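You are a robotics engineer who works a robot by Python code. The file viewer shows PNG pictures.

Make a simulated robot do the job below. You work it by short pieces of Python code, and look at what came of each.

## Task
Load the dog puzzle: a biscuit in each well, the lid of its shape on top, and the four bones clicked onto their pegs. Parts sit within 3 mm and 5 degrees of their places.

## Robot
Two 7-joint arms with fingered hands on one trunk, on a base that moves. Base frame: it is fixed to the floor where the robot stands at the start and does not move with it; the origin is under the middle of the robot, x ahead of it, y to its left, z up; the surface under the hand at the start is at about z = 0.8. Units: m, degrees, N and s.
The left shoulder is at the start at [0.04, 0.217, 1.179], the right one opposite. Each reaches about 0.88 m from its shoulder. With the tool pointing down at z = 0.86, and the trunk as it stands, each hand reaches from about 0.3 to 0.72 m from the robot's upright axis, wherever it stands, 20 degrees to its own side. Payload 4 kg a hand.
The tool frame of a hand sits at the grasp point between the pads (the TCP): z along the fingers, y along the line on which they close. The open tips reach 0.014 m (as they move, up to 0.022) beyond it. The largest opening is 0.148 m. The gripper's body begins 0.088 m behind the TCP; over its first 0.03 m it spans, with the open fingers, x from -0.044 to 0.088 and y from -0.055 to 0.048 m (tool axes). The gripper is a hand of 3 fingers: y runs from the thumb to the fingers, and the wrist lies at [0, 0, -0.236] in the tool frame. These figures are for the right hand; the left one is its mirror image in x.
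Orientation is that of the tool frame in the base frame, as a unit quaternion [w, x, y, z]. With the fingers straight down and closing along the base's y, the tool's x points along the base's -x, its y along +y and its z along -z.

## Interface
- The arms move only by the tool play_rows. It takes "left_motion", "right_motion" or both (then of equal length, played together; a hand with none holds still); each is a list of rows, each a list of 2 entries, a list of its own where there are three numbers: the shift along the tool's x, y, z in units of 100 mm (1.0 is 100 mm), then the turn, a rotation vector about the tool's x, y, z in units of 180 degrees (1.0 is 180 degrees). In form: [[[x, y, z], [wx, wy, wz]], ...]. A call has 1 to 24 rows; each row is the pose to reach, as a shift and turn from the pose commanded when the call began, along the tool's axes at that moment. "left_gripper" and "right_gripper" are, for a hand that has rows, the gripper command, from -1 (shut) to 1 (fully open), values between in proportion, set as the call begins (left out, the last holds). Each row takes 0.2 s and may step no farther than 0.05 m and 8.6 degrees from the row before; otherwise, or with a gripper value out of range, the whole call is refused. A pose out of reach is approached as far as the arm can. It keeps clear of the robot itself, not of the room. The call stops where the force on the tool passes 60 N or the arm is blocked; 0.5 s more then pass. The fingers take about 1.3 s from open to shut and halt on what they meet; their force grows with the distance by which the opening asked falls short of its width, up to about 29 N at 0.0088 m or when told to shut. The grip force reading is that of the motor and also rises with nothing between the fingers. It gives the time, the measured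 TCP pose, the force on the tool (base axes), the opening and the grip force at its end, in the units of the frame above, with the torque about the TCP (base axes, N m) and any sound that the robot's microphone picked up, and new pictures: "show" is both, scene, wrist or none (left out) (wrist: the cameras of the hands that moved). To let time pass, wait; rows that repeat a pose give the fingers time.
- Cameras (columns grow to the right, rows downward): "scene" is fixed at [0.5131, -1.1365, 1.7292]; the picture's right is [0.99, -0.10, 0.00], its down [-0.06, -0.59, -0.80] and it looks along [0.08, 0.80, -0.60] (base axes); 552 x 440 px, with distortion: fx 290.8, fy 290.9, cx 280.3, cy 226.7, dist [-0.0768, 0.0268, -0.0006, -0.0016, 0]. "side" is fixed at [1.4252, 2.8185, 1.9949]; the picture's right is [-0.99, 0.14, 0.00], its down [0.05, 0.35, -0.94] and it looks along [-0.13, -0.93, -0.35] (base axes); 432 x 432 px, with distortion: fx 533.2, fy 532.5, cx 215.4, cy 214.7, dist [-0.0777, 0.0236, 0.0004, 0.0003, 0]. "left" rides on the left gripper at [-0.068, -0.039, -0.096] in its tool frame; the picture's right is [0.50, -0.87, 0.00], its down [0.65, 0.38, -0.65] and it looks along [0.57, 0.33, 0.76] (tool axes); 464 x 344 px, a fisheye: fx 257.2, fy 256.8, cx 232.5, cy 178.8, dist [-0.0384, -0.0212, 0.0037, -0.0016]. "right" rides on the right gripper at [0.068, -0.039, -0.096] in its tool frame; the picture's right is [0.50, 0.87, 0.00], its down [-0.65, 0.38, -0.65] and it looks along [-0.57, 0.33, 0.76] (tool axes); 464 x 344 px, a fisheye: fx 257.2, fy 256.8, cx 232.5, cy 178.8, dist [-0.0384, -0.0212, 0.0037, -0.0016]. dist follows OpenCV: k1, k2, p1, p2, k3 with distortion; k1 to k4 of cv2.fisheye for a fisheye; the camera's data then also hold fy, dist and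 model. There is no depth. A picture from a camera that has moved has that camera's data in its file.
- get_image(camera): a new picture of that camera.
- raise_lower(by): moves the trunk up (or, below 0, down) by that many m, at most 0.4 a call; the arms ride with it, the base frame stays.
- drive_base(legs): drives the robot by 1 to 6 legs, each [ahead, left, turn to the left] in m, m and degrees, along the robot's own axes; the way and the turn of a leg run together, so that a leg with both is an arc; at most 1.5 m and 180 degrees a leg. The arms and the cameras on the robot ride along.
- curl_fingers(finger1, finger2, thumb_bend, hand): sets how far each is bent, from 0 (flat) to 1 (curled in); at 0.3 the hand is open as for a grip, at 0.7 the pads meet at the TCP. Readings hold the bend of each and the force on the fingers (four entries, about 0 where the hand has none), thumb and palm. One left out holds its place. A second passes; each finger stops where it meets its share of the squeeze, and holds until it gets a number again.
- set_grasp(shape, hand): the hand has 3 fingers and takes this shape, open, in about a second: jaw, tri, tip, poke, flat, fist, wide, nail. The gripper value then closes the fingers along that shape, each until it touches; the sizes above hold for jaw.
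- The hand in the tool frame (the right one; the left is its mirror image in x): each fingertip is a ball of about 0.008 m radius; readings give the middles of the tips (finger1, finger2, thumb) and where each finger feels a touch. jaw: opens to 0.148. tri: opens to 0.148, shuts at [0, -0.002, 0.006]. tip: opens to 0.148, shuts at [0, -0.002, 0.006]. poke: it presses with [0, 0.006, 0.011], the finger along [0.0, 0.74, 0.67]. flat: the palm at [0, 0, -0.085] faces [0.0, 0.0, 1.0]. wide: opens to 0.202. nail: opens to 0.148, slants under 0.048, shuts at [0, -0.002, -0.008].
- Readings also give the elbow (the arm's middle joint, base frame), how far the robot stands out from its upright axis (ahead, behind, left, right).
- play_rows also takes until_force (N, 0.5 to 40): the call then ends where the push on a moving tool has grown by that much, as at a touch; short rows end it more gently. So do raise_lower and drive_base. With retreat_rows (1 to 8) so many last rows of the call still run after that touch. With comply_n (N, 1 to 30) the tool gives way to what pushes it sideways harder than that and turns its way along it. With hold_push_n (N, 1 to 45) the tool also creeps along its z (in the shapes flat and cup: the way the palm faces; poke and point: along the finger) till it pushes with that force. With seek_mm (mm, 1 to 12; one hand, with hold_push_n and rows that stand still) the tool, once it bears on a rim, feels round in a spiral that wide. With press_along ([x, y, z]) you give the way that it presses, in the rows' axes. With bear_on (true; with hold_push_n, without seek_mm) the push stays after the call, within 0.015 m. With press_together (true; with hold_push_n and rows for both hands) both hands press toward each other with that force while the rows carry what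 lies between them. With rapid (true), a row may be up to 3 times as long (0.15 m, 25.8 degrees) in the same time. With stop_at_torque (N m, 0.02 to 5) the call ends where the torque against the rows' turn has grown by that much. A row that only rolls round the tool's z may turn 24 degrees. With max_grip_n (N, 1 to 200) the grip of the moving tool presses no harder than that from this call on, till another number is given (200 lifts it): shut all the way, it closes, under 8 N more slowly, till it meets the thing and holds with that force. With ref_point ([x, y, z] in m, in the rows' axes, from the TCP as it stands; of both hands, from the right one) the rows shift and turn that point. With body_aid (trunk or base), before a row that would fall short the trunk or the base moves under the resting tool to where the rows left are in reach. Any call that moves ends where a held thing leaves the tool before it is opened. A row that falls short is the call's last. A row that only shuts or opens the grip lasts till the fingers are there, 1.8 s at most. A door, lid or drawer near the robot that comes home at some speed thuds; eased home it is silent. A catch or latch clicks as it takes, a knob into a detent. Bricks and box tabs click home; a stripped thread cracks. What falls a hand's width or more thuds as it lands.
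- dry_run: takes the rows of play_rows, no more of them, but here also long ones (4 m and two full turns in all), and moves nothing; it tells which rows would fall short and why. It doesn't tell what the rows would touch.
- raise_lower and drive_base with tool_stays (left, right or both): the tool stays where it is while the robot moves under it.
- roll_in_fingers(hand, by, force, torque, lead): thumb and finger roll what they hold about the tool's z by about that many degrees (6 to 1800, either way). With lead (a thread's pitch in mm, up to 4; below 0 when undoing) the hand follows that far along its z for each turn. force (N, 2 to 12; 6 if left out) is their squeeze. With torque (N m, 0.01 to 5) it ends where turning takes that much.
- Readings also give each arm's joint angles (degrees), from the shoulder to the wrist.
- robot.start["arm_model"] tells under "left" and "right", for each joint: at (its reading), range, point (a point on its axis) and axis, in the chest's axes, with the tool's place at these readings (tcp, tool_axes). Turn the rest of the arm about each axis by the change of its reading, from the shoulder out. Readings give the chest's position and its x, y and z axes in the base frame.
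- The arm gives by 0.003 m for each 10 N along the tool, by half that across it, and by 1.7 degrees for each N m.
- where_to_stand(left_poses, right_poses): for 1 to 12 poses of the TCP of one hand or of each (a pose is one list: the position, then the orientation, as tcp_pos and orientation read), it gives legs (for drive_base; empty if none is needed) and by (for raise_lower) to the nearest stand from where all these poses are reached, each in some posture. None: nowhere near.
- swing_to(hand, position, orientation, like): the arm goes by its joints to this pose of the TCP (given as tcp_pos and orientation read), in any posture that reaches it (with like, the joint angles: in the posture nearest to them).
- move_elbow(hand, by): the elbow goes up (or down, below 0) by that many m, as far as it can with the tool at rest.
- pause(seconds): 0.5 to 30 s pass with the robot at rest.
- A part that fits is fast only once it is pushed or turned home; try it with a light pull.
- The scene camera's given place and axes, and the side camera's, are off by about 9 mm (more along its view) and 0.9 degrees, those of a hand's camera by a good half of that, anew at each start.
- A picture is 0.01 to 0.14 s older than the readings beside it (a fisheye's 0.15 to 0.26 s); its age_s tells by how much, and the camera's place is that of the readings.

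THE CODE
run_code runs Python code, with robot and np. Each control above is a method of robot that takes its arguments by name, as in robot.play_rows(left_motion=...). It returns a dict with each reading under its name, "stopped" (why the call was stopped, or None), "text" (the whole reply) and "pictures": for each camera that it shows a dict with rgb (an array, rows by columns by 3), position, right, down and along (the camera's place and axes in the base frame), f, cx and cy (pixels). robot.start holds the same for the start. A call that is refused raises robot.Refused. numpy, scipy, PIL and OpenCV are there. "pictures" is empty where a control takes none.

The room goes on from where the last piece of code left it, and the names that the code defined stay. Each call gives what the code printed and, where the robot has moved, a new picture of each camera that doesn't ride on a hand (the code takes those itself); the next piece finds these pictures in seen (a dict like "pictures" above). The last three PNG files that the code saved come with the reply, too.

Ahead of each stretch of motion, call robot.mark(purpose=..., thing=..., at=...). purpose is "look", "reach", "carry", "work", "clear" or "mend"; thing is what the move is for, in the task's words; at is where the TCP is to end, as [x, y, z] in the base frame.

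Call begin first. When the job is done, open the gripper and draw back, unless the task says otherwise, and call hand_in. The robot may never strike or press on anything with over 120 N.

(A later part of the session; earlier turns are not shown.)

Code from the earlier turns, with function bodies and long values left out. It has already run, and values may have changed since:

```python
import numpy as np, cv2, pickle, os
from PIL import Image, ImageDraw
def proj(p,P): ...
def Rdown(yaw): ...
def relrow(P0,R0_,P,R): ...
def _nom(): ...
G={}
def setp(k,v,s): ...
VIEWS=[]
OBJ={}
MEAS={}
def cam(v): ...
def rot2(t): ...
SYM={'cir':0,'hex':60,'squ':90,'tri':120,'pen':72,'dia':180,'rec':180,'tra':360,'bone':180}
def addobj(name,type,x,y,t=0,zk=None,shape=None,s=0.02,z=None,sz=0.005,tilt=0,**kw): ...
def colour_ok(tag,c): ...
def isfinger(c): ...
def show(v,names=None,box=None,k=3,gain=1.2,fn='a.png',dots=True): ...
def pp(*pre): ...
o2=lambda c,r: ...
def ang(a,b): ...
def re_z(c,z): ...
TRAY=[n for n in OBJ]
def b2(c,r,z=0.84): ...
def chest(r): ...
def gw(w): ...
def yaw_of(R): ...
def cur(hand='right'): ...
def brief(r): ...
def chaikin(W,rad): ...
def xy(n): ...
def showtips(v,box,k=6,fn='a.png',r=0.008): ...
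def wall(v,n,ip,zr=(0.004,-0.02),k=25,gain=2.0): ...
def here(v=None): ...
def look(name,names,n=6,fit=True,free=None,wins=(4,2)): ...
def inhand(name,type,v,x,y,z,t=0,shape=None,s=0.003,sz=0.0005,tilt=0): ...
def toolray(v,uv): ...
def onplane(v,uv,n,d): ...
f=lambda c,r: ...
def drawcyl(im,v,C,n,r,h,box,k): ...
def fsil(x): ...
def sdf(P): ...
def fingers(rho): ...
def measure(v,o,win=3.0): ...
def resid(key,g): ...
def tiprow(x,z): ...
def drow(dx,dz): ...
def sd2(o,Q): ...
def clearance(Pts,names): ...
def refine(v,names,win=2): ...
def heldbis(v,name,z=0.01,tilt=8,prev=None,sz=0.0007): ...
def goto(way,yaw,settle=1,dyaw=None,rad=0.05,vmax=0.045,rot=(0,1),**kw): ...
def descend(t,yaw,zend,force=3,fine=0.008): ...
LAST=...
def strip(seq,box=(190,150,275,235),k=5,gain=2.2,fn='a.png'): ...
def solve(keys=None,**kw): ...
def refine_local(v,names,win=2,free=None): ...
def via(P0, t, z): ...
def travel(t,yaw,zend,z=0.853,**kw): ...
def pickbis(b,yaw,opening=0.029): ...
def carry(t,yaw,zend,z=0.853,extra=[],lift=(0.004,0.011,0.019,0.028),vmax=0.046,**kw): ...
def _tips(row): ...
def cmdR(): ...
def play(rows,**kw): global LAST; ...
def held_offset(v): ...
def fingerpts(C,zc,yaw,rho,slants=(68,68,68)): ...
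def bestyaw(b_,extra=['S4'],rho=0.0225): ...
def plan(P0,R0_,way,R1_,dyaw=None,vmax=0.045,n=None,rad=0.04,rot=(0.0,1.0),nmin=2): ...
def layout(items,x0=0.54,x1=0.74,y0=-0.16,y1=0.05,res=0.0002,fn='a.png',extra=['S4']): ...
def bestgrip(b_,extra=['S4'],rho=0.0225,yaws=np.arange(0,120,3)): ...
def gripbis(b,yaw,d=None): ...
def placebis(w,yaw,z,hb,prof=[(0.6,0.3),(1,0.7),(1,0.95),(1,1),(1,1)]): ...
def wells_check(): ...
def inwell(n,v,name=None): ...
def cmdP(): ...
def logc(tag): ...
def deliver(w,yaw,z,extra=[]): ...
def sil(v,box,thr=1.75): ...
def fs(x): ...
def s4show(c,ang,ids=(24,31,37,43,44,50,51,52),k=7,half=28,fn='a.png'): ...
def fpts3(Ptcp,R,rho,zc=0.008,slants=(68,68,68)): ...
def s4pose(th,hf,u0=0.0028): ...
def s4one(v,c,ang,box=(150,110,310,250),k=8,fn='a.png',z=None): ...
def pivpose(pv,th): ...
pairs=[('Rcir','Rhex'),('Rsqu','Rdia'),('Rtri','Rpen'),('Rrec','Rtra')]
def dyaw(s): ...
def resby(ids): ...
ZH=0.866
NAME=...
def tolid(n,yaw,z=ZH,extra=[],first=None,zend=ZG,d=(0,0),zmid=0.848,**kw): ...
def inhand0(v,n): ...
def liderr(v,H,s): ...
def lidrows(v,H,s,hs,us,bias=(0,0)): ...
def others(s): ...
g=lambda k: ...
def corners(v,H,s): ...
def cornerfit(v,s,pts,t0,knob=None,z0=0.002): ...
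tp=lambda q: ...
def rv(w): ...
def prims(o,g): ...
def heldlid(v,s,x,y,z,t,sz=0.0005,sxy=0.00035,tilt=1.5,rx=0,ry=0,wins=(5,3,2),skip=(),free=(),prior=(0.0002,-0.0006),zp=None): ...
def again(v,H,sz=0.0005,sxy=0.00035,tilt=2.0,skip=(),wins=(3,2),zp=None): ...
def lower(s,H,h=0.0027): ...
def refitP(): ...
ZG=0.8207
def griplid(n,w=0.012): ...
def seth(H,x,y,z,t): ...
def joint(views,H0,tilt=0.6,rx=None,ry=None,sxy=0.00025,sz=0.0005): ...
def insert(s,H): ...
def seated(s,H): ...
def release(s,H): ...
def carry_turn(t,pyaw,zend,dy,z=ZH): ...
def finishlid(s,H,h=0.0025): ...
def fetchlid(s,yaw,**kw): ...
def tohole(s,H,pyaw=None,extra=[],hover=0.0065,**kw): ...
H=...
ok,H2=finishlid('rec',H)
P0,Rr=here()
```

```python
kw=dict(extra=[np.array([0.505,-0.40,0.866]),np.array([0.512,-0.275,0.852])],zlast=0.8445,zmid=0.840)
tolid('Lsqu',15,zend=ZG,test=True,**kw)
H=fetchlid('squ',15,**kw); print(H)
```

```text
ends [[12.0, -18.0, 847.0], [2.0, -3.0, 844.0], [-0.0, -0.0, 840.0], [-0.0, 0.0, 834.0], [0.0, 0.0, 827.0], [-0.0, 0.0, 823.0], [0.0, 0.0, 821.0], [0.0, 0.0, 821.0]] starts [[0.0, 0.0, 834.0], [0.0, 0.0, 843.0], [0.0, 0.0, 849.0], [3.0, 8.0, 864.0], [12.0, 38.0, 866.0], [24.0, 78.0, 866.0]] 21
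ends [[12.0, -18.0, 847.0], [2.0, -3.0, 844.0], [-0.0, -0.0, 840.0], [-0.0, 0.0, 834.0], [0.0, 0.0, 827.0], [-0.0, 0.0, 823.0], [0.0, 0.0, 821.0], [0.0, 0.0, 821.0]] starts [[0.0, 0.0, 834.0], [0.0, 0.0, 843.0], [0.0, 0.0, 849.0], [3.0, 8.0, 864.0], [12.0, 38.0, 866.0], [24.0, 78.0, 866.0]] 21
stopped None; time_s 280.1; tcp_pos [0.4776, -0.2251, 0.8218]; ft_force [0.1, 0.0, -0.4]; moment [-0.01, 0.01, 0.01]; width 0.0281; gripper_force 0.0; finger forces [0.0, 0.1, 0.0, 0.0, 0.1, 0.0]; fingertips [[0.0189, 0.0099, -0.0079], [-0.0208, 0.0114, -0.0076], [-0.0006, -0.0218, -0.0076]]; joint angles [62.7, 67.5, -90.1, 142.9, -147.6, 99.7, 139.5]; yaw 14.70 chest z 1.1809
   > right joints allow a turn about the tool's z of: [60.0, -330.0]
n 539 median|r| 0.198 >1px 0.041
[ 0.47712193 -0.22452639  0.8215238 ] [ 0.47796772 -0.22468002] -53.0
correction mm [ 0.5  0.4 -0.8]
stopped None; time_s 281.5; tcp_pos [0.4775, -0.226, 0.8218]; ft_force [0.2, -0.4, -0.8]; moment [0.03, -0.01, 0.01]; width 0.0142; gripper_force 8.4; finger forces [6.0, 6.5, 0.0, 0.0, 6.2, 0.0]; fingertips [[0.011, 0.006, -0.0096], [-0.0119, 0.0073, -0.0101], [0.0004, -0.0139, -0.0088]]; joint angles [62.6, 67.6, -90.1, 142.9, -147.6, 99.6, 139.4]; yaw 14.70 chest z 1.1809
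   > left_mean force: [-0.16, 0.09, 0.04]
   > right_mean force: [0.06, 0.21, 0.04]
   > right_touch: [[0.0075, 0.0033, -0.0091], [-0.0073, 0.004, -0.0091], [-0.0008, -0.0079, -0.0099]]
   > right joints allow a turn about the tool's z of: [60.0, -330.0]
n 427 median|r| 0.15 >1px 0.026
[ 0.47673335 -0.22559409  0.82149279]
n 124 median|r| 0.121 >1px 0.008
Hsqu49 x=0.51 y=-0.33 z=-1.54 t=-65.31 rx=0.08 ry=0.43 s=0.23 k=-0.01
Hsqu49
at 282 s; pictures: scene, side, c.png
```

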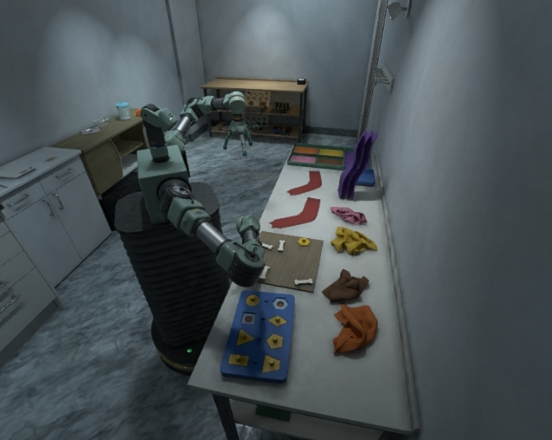

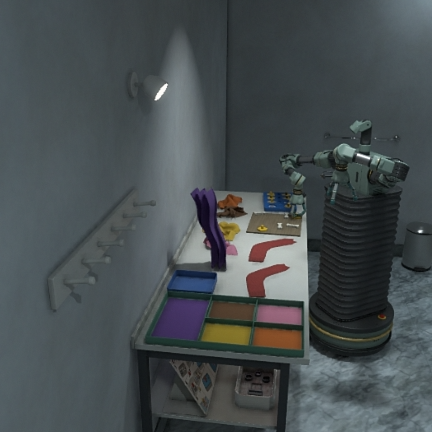

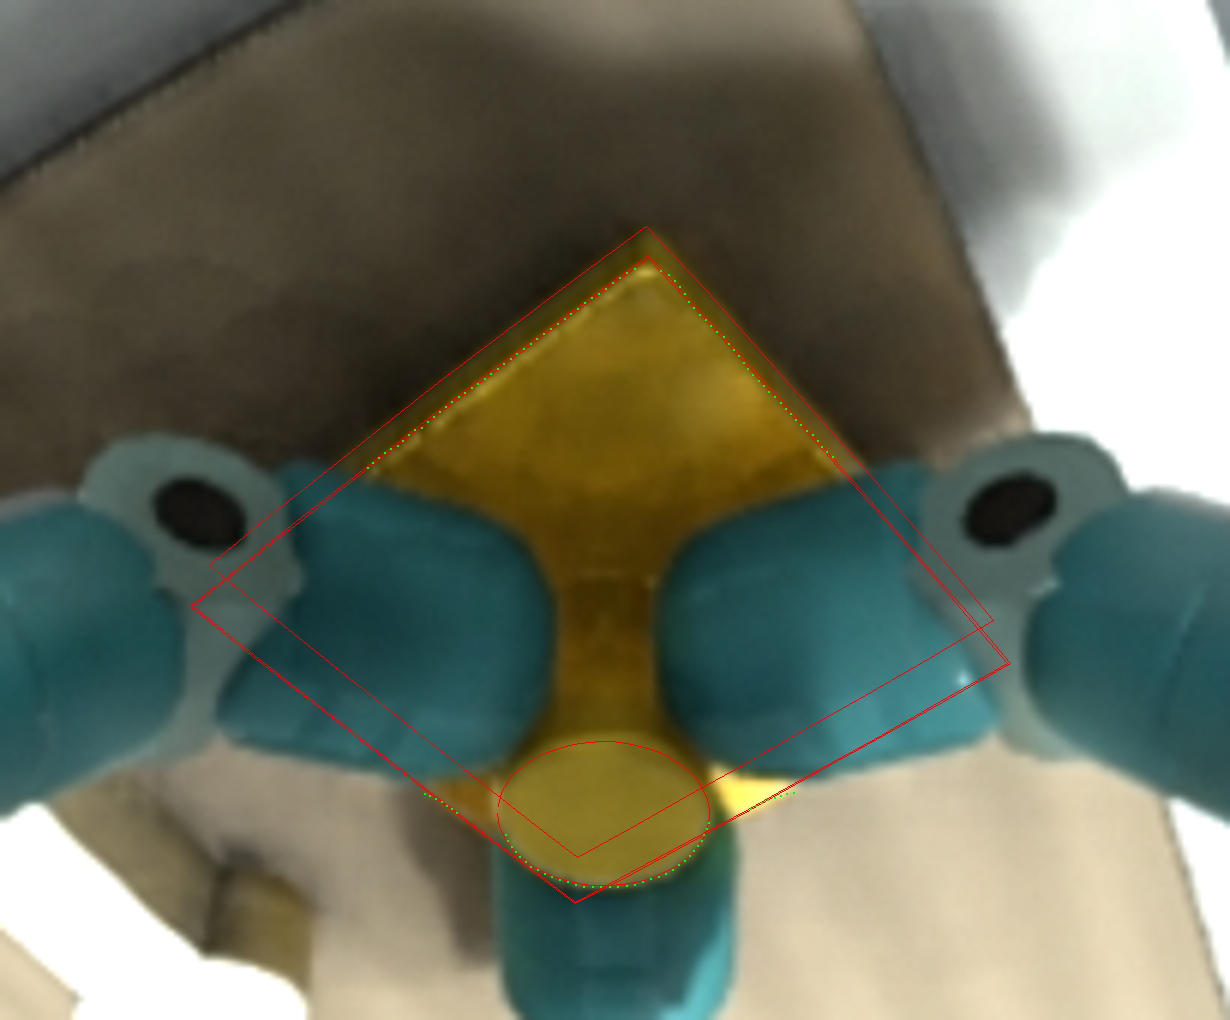

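```python
s='squ'; seth(H,0.0004,-0.0005,-0.0015,-65.5); P0,Rr=here(); y0=yaw_of(Rr); pyaw=np.degrees(G['Rsqu.t']-G[H+'.t']); print(y0,pyaw)
t=xy('Rsqu')-rot2(np.radians(pyaw))@np.array([G[H+'.x'],G[H+'.y']]); zend=G['z_board']+0.0125-G[H+'.z']
lift=(0.004,0.011,0.018); P1=P0+[0,0,lift[-1]]
rows=[relrow(P0,Rr,P0+[0,0,d],Rr) for d in lift]
for a,w_ in plan(P1,Rr,[[0.512,-0.27,0.852],[0.507,-0.345,0.868],[t[0],t[1],ZH],[t[0],t[1],zend]],Rdown(pyaw),rad=0.025,vmax=0.04): rows.append([list(map(float,np.array(a)+Rr.T@(P1-P0)/0.1)),w_])
rows.append(rows[-1]); tx=robot.dry_run(right_motion=rows)['text']; print(len(rows),tx[:150])
print((np.array([P0+Rr@np.array(a)*0.1 for a,_ in rows])*1000).round().astype(int).tolist())
assert tx.startswith('every')
robot.mark(purpose='carry',thing='square lid',at=[float(t[0]),float(t[1]),0.828])
r=play(rows)
v=look(s+' lid hover',others(s),wins=(6,4,2),n=12); logc('hover')
H=again(v,H,tilt=0.8,wins=(5,3,2)); e,a,b,_=liderr(v,H,s)
show(v,[H,'R'+s],(130,70,335,240),6,gain=2.2,fn='a.png')
```

```text
14.719573611496758 8.928432817796326
15 every row is in reach
right fingertips at the last pose, as now bent (base frame): [[0.453, -0.479, 0.853], [0.476, -0.475, 0.853], [0.467, -0.497, 0.
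[[477, -226, 825], [477, -226, 832], [477, -226, 839], [480, -230, 841], [490, -243, 844], [506, -265, 850], [510, -301, 859], [506, -340, 866], [497, -377, 868], [485, -415, 867], [473, -451, 866], [465, -477, 862], [463, -483, 848], [463, -483, 842], [463, -483, 842]]
stopped None; time_s 285.5; tcp_pos [0.4637, -0.4833, 0.843]; ft_force [-0.2, 1.2, -0.4]; moment [0.02, 0.0, -0.02]; width 0.0143; gripper_force 7.1; finger forces [4.2, 5.0, 0.1, 0.1, 4.5, 0.0]; fingertips [[0.0119, 0.0063, -0.0103], [-0.0116, 0.0074, -0.0091], [0.0004, -0.0139, -0.0088]]; joint angles [64.1, 109.9, -95.9, 126.3, -121.9, 71.4, 98.0]; yaw 9.29 chest z 1.1817
   > right_touch: [[0.0061, 0.0023, -0.0095], [-0.0074, 0.0038, -0.0092], [-0.0011, -0.0074, -0.0091]]
   > right joints allow a turn about the tool's z of: [80.0, -280.0]
n 817 median|r| 0.211 >1px 0.034
hover actual - commanded mm [0.1 0.2 0.2] reading - commanded [-0.6  0.6  1.1]
n 183 median|r| 0.17 >1px 0.055
Hsqu50 x=0.15 y=-0.40 z=-1.46 t=-64.80 rx=0.34 ry=0.79 s=0.03 k=-0.12
lid error mm [ 0.9  -0.68] deg 1.06 bottom over board 6.6 tilt [-0.3  0.9]
at 286 s; pictures: scene, side, a.png
```

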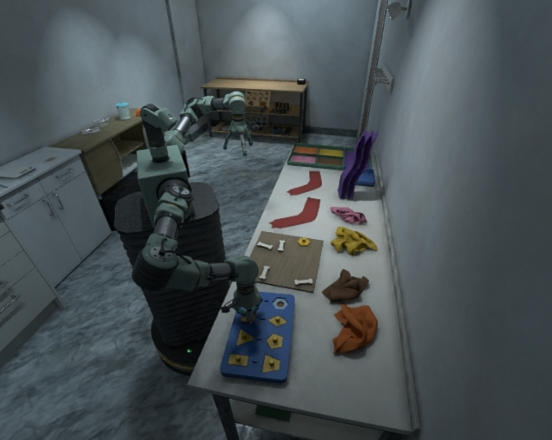

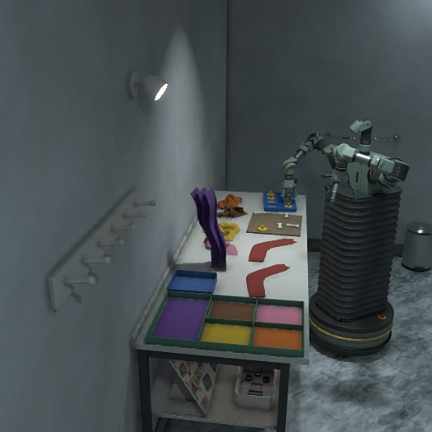

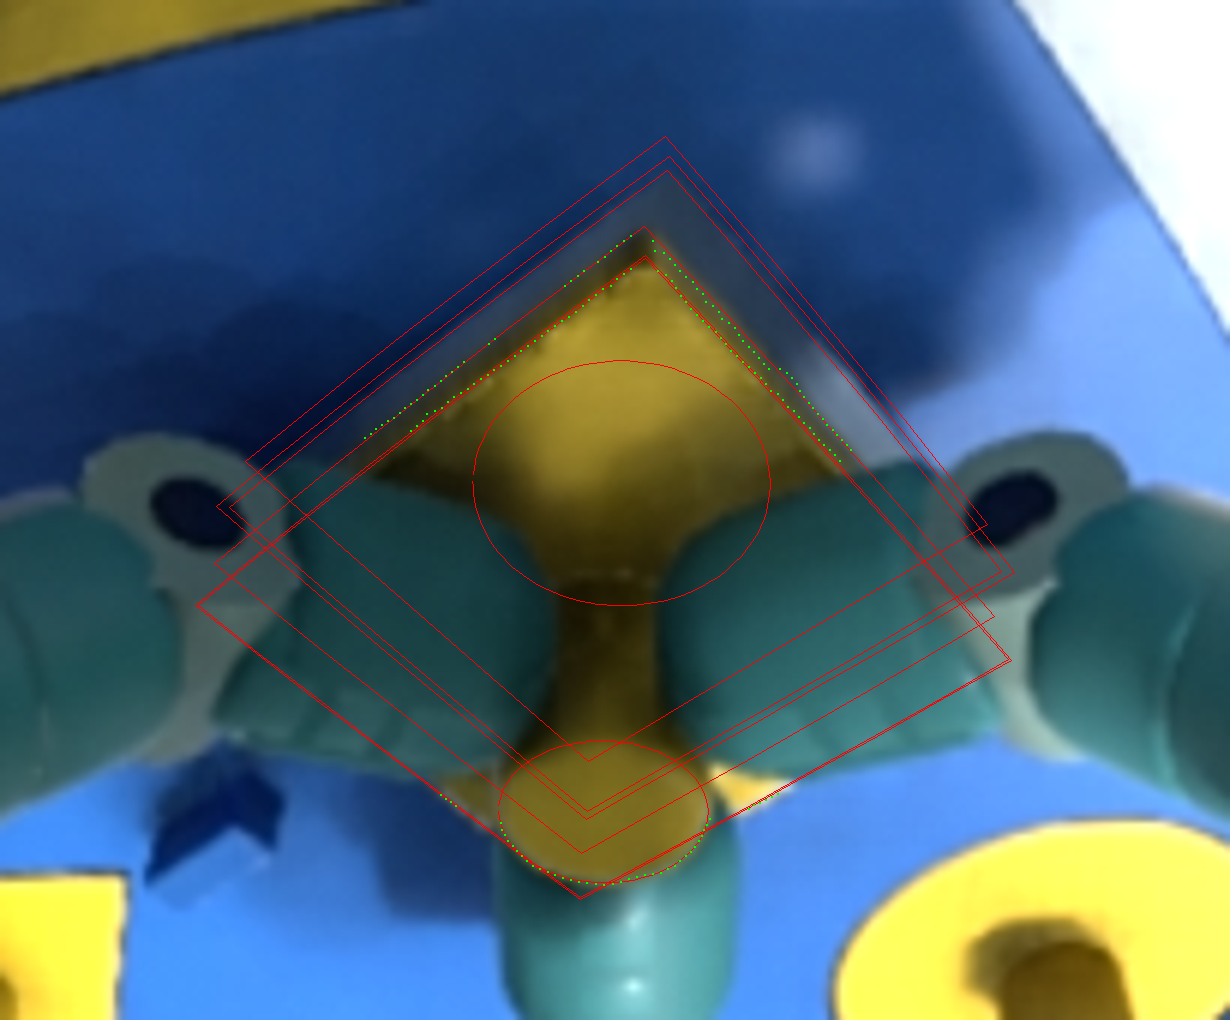

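```python
ok,H2=finishlid('squ',H); print(ok)
```

```text
lid error mm [ 0.9  -0.68] deg 1.06 bottom over board 6.6 tilt [-0.3  0.9]
stopped None; time_s 286.3; tcp_pos [0.4638, -0.483, 0.8384]; ft_force [0.2, -0.3, 0.5]; moment [-0.01, -0.02, -0.02]; width 0.0143; gripper_force 8.3; finger forces [4.2, 5.1, 0.0, 0.1, 4.5, 0.0]; fingertips [[0.0119, 0.0063, -0.0103], [-0.0116, 0.0074, -0.0091], [0.0004, -0.0139, -0.0088]]; joint angles [64.1, 109.6, -96.7, 126.3, -122.3, 70.7, 99.7]; yaw 8.26 chest z 1.1817
   > right_touch: [[0.0056, 0.0026, -0.0094], [-0.0071, 0.0037, -0.0091], [-0.0011, -0.0078, -0.009]]
   > right joints allow a turn about the tool's z of: [80.0, -360.0]
n 828 median|r| 0.196 >1px 0.042
low actual - commanded mm [0.8 1.1 1.7] reading - commanded [0.5 0.3 0.5]
n 184 median|r| 0.183 >1px 0.033
Hsqu51 x=0.15 y=-0.44 z=-1.43 t=-64.85 rx=0.28 ry=0.72 s=0.02 k=-0.11
Hsqu51 x=0.17 y=-0.48 z=-1.43 t=-64.93 rx=0.26 ry=0.48 s=-0.02 k=-0.09
lid error mm [0.71 0.89] deg -0.09 bottom over board 4.1 tilt [-0.3  0.6]
lid error mm [0.71 0.89] deg -0.09 bottom over board 4.1 tilt [-0.3  0.6]
lid error mm [0.71 0.89] deg -0.09 bottom over board 4.1 tilt [-0.3  0.6]
stopped stopped in row 9 (right hand): the force on the tool changed by as much as was asked; the commanded pose now lies on the row's line, as far along as the tool got; time_s 288.6; tcp_pos [0.4624, -0.4835, 0.8289]; ft_force [-0.2, 0.4, 2.0]; moment [0.0, 0.0, -0.01]; width 0.0151; gripper_force 9.7; finger forces [6.5, 7.8, 0.1, 0.0, 7.3, 0.0]; fingertips [[0.0116, 0.0062, -0.0097], [-0.0125, 0.0073, -0.0098], [0.0001, -0.0143, -0.0103]]; joint angles [63.8, 108.9, -98.3, 125.7, -122.8, 68.7, 100.9]; yaw 8.26 chest z 1.1817
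   > right_touch: [[0.0064, 0.003, -0.009], [-0.0083, 0.0027, -0.0073], [-0.0009, -0.008, -0.0087]]
   > right joints allow a turn about the tool's z of: [110.0, -360.0]
   > stopped in row 9 (right hand): the force on the tool changed by as much as was asked; the commanded pose now lies on the row's line, as far along as the tool got
n 809 median|r| 0.181 >1px 0.019
lid top over board by the old in-hand pose -0.4
n 93 median|r| 0.203 >1px 0.075
Hsqu52 x=0.61 y=-0.58 z=-0.82 t=-66.38 rx=0.66 ry=-0.05 s=0.02 k=-0.06
lid error mm [0.04 0.11] deg -1.52 bottom over board -5.8 tilt [0.2 0.1]
stopped None; time_s 289.8; tcp_pos [0.4618, -0.4833, 0.8287]; ft_force [-0.2, -0.1, 1.8]; moment [0.03, 0.03, -0.01]; width 0.0224; gripper_force 0.1; finger forces [0.0, 0.0, 0.1, 0.0, 0.1, 0.1]; fingertips [[0.0166, 0.0088, -0.0082], [-0.0166, 0.0098, -0.0087], [-0.0001, -0.0187, -0.009]]; joint angles [63.8, 108.9, -98.4, 125.7, -122.9, 68.6, 100.9]; yaw 8.26 chest z 1.1817
   > left_mean force: [-0.11, -0.23, -0.2]
   > right_mean force: [0.14, 0.19, 0.74]
   > right joints allow a turn about the tool's z of: [110.0, -360.0]
n 807 median|r| 0.18 >1px 0.027
Psqu offset mm [0.7 0.3] deg -0.3 top over board -0.5
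{'Pcir': ([0.0, 0.4], np.float64(-0.0), np.float64(-0.5)), 'Ppen': ([0.7, 0.3], np.float64(-0.1), np.float64(-0.1)), 'Ptri': ([0.4, 0.7], np.float64(-0.1), np.float64(-0.3)), 'Pdia': ([-0.2, 0.4], np.float64(-0.8), np.float64(-0.2)), 'Ptra': ([0.4, -0.4], np.float64(-0.2), np.float64(-0.6)), 'Prec': ([-0.1, 0.7], np.float64(-1.1), np.float64(-0.4)), 'Psqu': ([0.5, 0.2], np.float64(-0.3), np.float64(-0.3))}
True
at 290 s; pictures: scene, side, b.png, a.png
```

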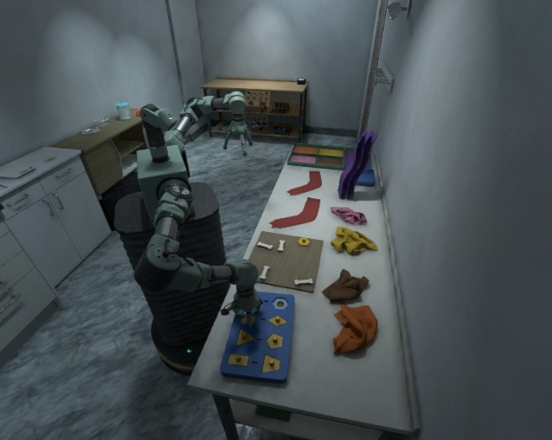

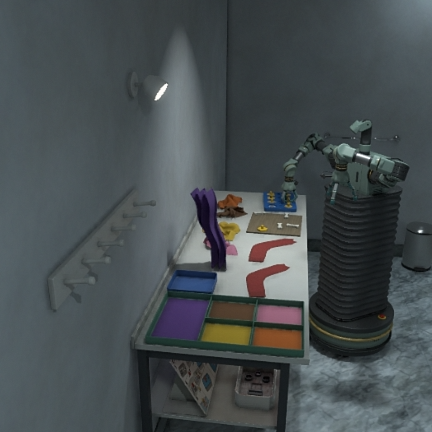

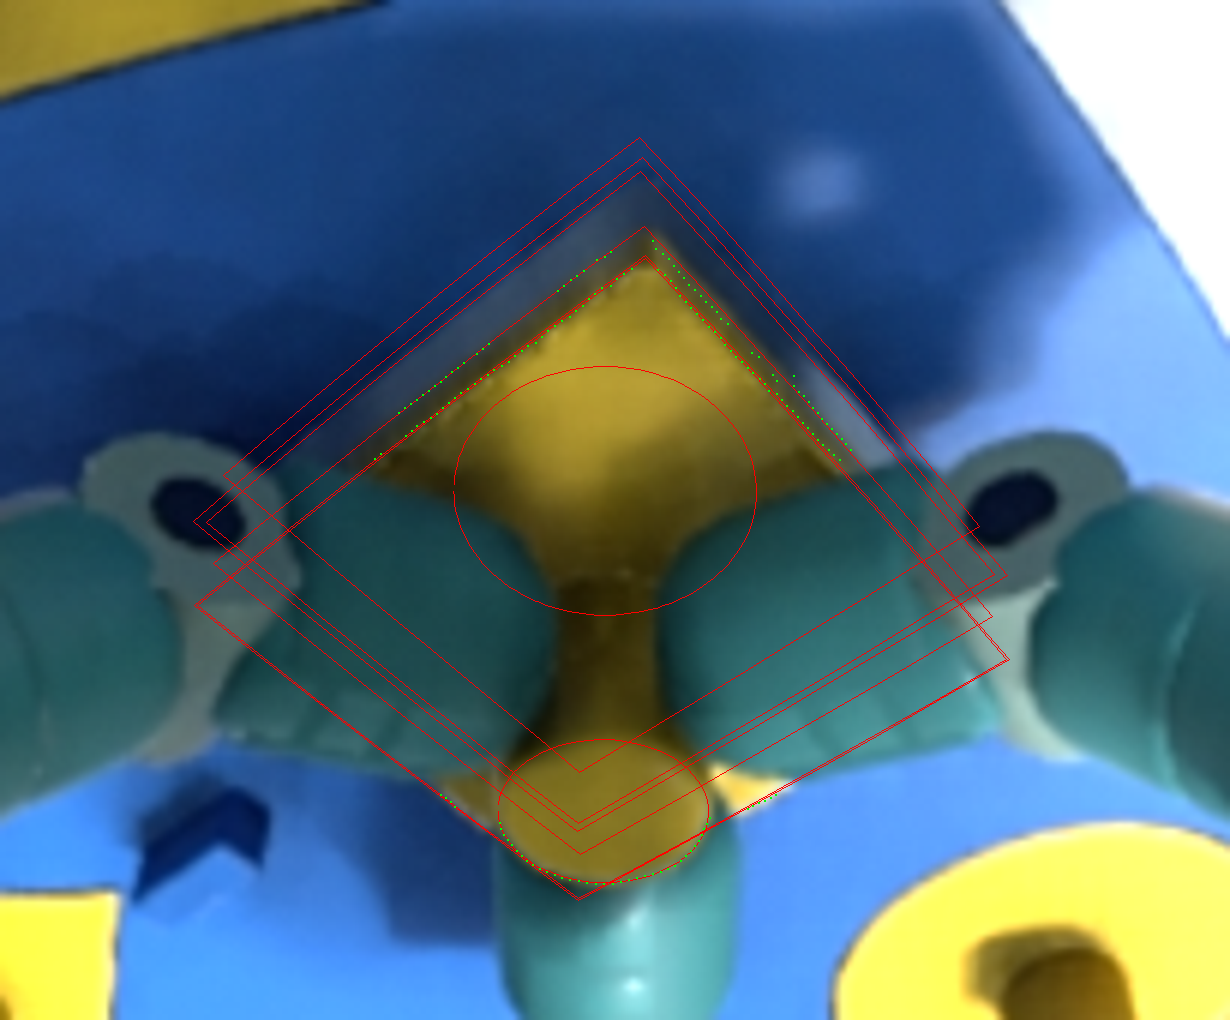

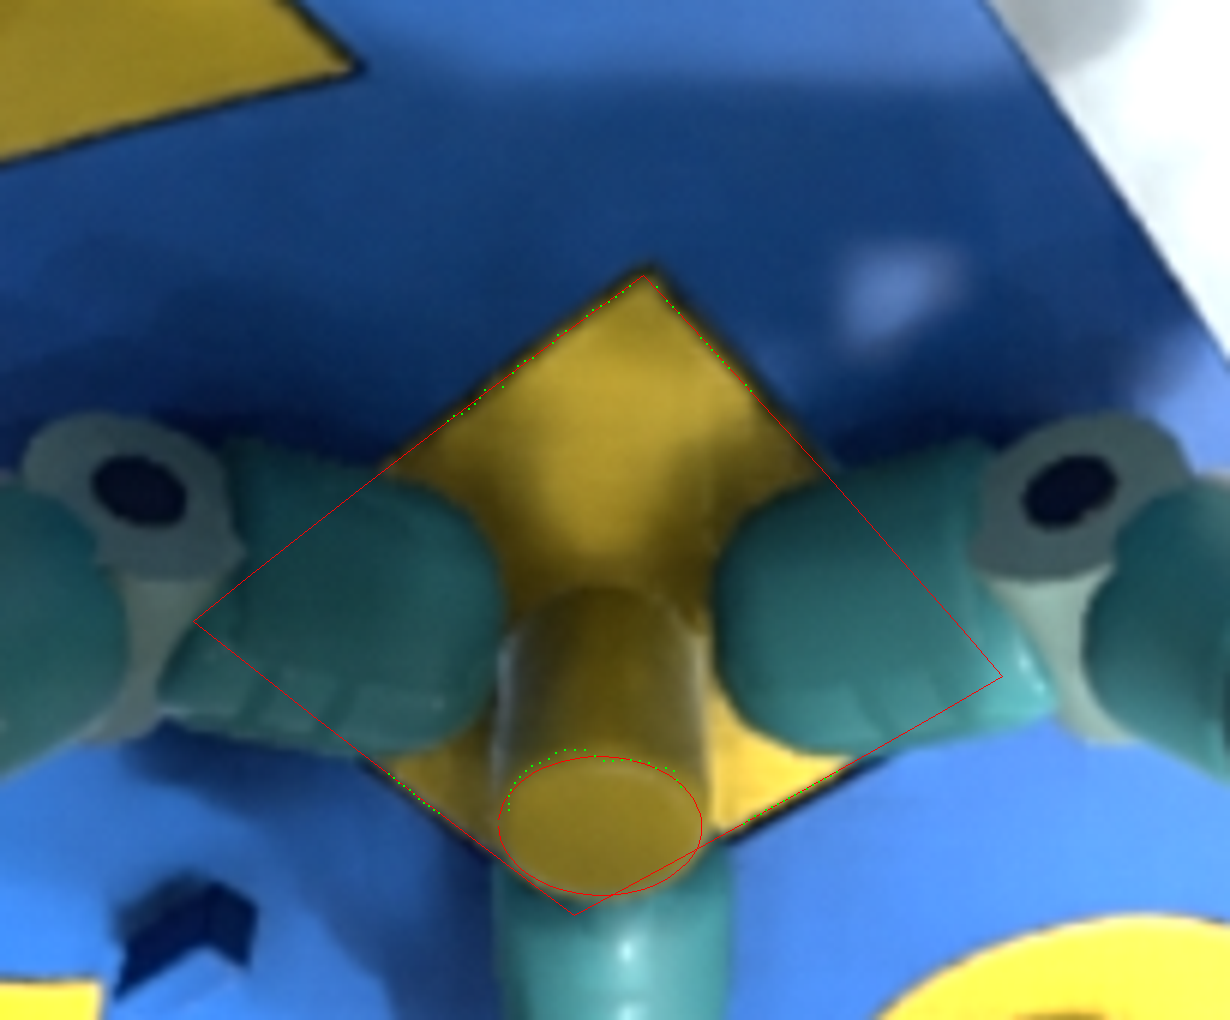

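```python
H=fetchlid('hex',80); print(H)
if H: H=tohole('hex',H)
```

```text
ends [[-8.0, -12.0, 866.0], [-0.0, -0.0, 855.0], [0.0, -0.0, 848.0], [0.0, -0.0, 840.0], [0.0, -0.0, 830.0], [-0.0, -0.0, 823.0], [-0.0, -0.0, 821.0], [-0.0, -0.0, 821.0]] starts [[0.0, 0.0, 833.0], [0.0, 0.0, 842.0], [0.0, 0.0, 849.0], [5.0, 8.0, 865.0], [23.0, 36.0, 866.0], [47.0, 74.0, 866.0]] 22
stopped None; time_s 295.3; tcp_pos [0.7331, -0.0569, 0.8208]; ft_force [-0.7, 0.4, 1.0]; moment [-0.01, 0.01, -0.02]; width 0.0278; gripper_force 0.2; finger forces [0.1, 0.1, 0.1, 0.0, 0.1, 0.0]; fingertips [[0.0186, 0.0117, -0.0081], [-0.0192, 0.0112, -0.01], [-0.0003, -0.0219, -0.0092]]; joint angles [76.5, 30.9, -88.4, 76.5, -129.8, 98.1, 43.9]; yaw 80.02 chest z 1.179
   > right joints allow a turn about the tool's z of: [140.0, -220.0]
n 292 median|r| 0.171 >1px 0.014
[ 0.73273733 -0.05608691  0.82066018] [ 0.73348791 -0.05672599] -2.8
correction mm [ 0.1 -0.7  0. ]
stopped None; time_s 296.9; tcp_pos [0.7332, -0.0571, 0.8207]; ft_force [0.7, 0.1, -0.8]; moment [0.0, 0.02, 0.01]; width 0.0143; gripper_force 10.3; finger forces [7.7, 8.0, 0.0, 0.0, 7.6, 0.0]; fingertips [[0.0124, 0.0067, -0.0103], [-0.012, 0.0068, -0.0103], [-0.0006, -0.0138, -0.0094]]; joint angles [76.5, 30.9, -88.4, 76.5, -129.8, 98.1, 43.9]; yaw 80.02 chest z 1.179
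   > left_mean force: [0.04, 0.05, -0.11]
   > right_mean force: [0.13, -0.19, 0.11]
   > right_touch: [[0.0051, 0.0043, -0.009], [-0.0073, 0.0031, -0.009], [0.0001, -0.0075, -0.0086]]
   > right joints allow a turn about the tool's z of: [140.0, -220.0]
n 234 median|r| 0.105 >1px 0.004
[ 0.73296745 -0.05716897  0.82154797]
n 141 median|r| 0.206 >1px 0.057
Hhex53 x=0.11 y=-0.20 z=-2.09 t=-81.36 rx=-0.04 ry=0.34 s=0.05 k=-0.08
Hhex53
place yaw 70.2
stopped None; time_s 300.9; tcp_pos [0.5834, -0.4259, 0.843]; ft_force [-0.4, 0.2, 0.6]; moment [0.01, 0.02, -0.04]; width 0.0144; gripper_force 8.3; finger forces [4.9, 5.0, 0.0, 0.0, 4.9, 0.1]; fingertips [[0.012, 0.0068, -0.0087], [-0.012, 0.0072, -0.009], [0.0, -0.0144, -0.0083]]; joint angles [69.0, 90.5, -88.8, 113.0, -122.4, 85.1, 36.9]; yaw 70.21 chest z 1.1795
   > right_touch: [[0.0071, 0.0047, -0.0089], [-0.0074, 0.0026, -0.0095], [-0.0006, -0.0074, -0.0094]]
   > right joints allow a turn about the tool's z of: [130.0, -210.0]
n 326 median|r| 0.236 >1px 0.04
hover actual - commanded mm [-0.8 -1.2 -1. ] reading - commanded [-1.5 -1.  -0.3]
n 188 median|r| 0.161 >1px 0.037
Hhex54 x=-0.01 y=-0.66 z=-2.38 t=-82.66 rx=-0.67 ry=1.06 s=0.46 k=-0.18
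lid error mm [-0.56 -1.37] deg -1.22 bottom over board 5.8 tilt [-1.  -0.5]
at 301 s; pictures: scene, side, c.png, a.png
```

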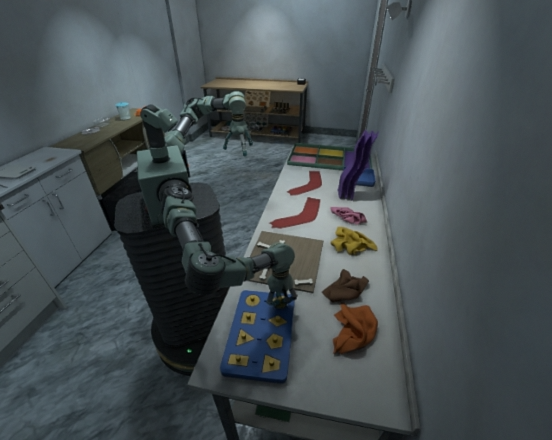

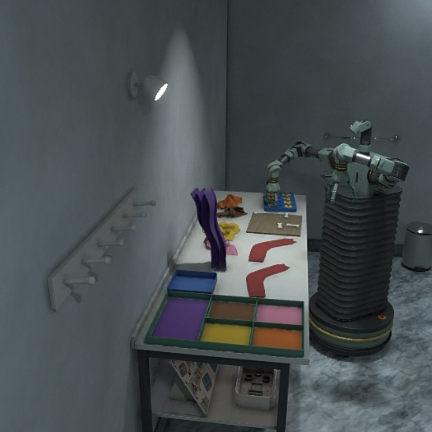

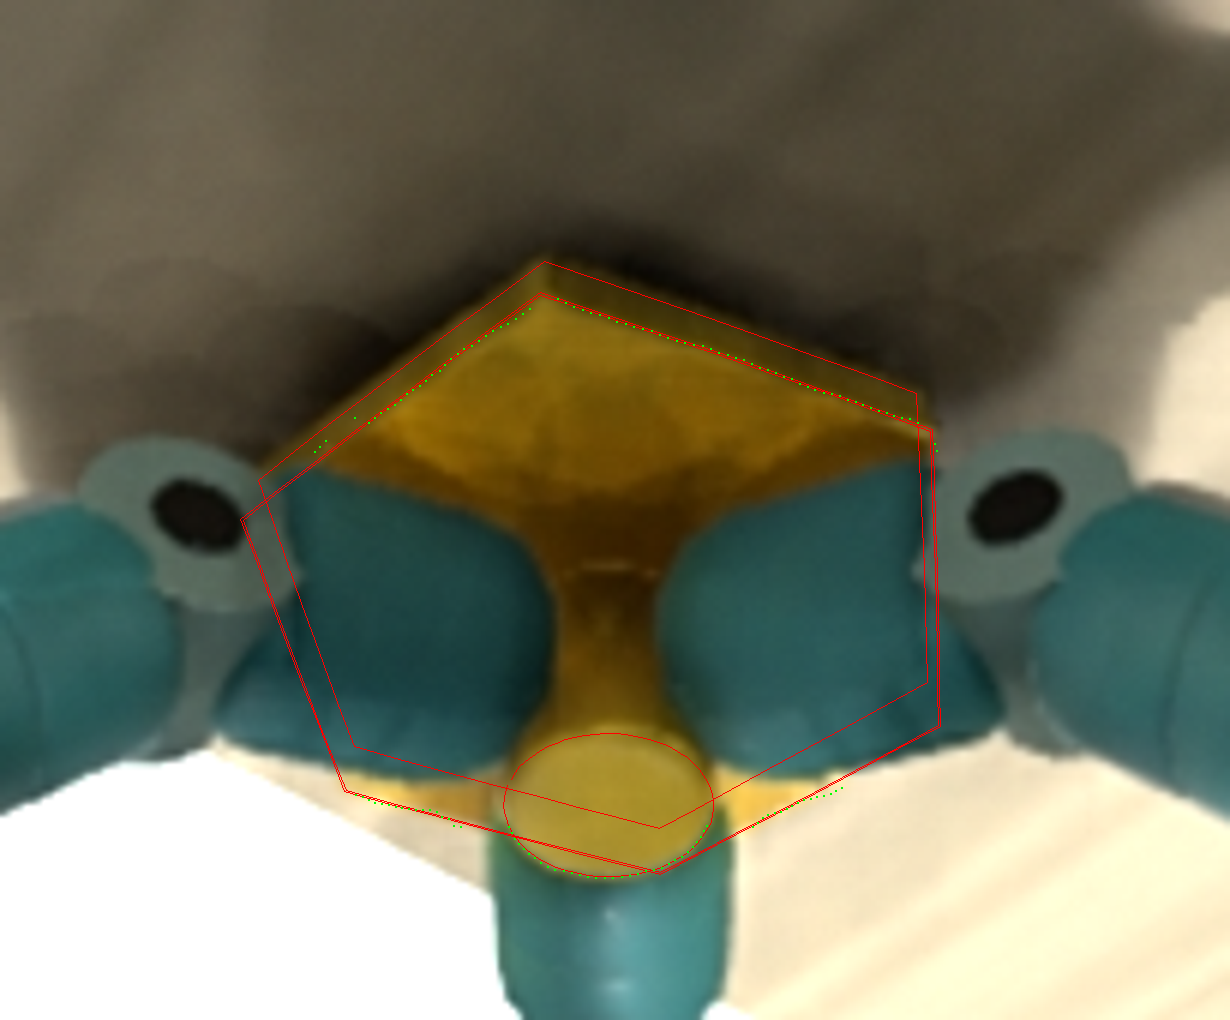

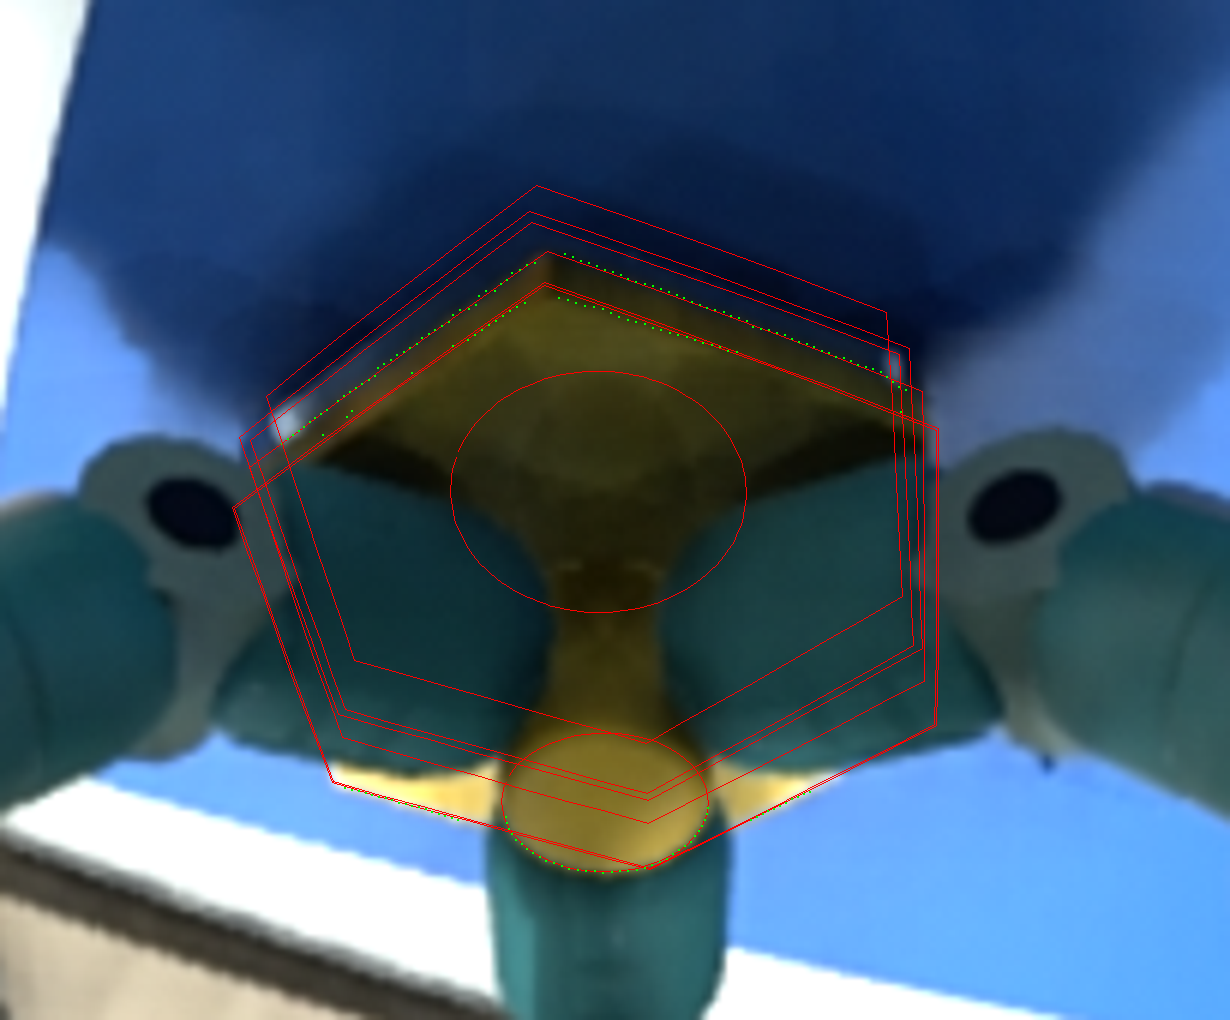

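```python
PEG=['K0','K1','K2','K3']
setp('peg_a',0.0085,0.002); setp('peg_b',0.003,0.001); setp('peg_h',0.0075,0.002)
for k,(a,b) in zip(PEG,pairs):
    c=(xy(a)+xy(b))/2; addobj(k,'peg',c[0],c[1],-11.5,'z_board',s=0.002); setp(k+'.t',np.radians(-11.5),0.05)
bviews=[vv for vv in VIEWS[6:] if sum(1 for k in MEAS if k[0]==vv['id'] and k[1][0] in 'RP')>=2]
print(len(bviews))
for win in (4,3,2):
    for vv in bviews:
        for k in PEG:
            if np.linalg.norm(cam(vv)['position'][:2]-xy(k))<0.16: measure(vv,OBJ[k],win)
    solve([k for k in MEAS if k[1] in PEG],free=lambda u:u[:2] in PEG or u.startswith('peg_'))
pp('peg_')
for k,(a,b) in zip(PEG,pairs): print(k,xy(k).round(4),((xy(k)-(xy(a)+xy(b))/2)*1000).round(2),round(np.degrees(G[k+'.t']),2),'pair angle',round(np.degrees(np.arctan2(*(xy(b)-xy(a))[::-1])),2),len([1 for q in MEAS if q[1]==k]))
ims=[]
for k in PEG:
    ks_=sorted([q for q in MEAS if q[1]==k],key=lambda q:-sum(len(m['uv']) for m in MEAS[q]))[::3][:5]; row=[]
    for q in ks_:
        vv=VIEWS[q[0]]; u=proj(cam(vv),np.r_[xy(k),0.833][None])[0].astype(int); row.append(np.array(show(vv,[k],(u[0]-32,u[1]-32,u[0]+32,u[1]+32),5,gain=1.5,fn=None)))
    while len(row)<5: row.append(np.zeros((320,320,3),np.uint8))
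    ims.append(np.hstack(row))
Image.fromarray(np.vstack(ims)).save('a.png')
```

```text
64
n 1347 median|r| 0.339 >1px 0.094
n 1261 median|r| 0.261 >1px 0.086
n 1224 median|r| 0.253 >1px 0.078
peg_a=7.37(0.05)  peg_b=2.50(0.08)  peg_h=8.95(0.06)  
K0 [ 0.5328 -0.4139] [0.1 0.3] -11.9 pair angle -11.64 20
K1 [ 0.5161 -0.4941] [-0.1   0.22] -10.96 pair angle -11.61 27
K2 [ 0.4999 -0.5738] [-0.    0.39] -11.39 pair angle -11.57 21
K3 [ 0.4834 -0.6541] [-0.11  0.1 ] -14.08 pair angle -11.57 29
at 301 s; pictures: a.png
```

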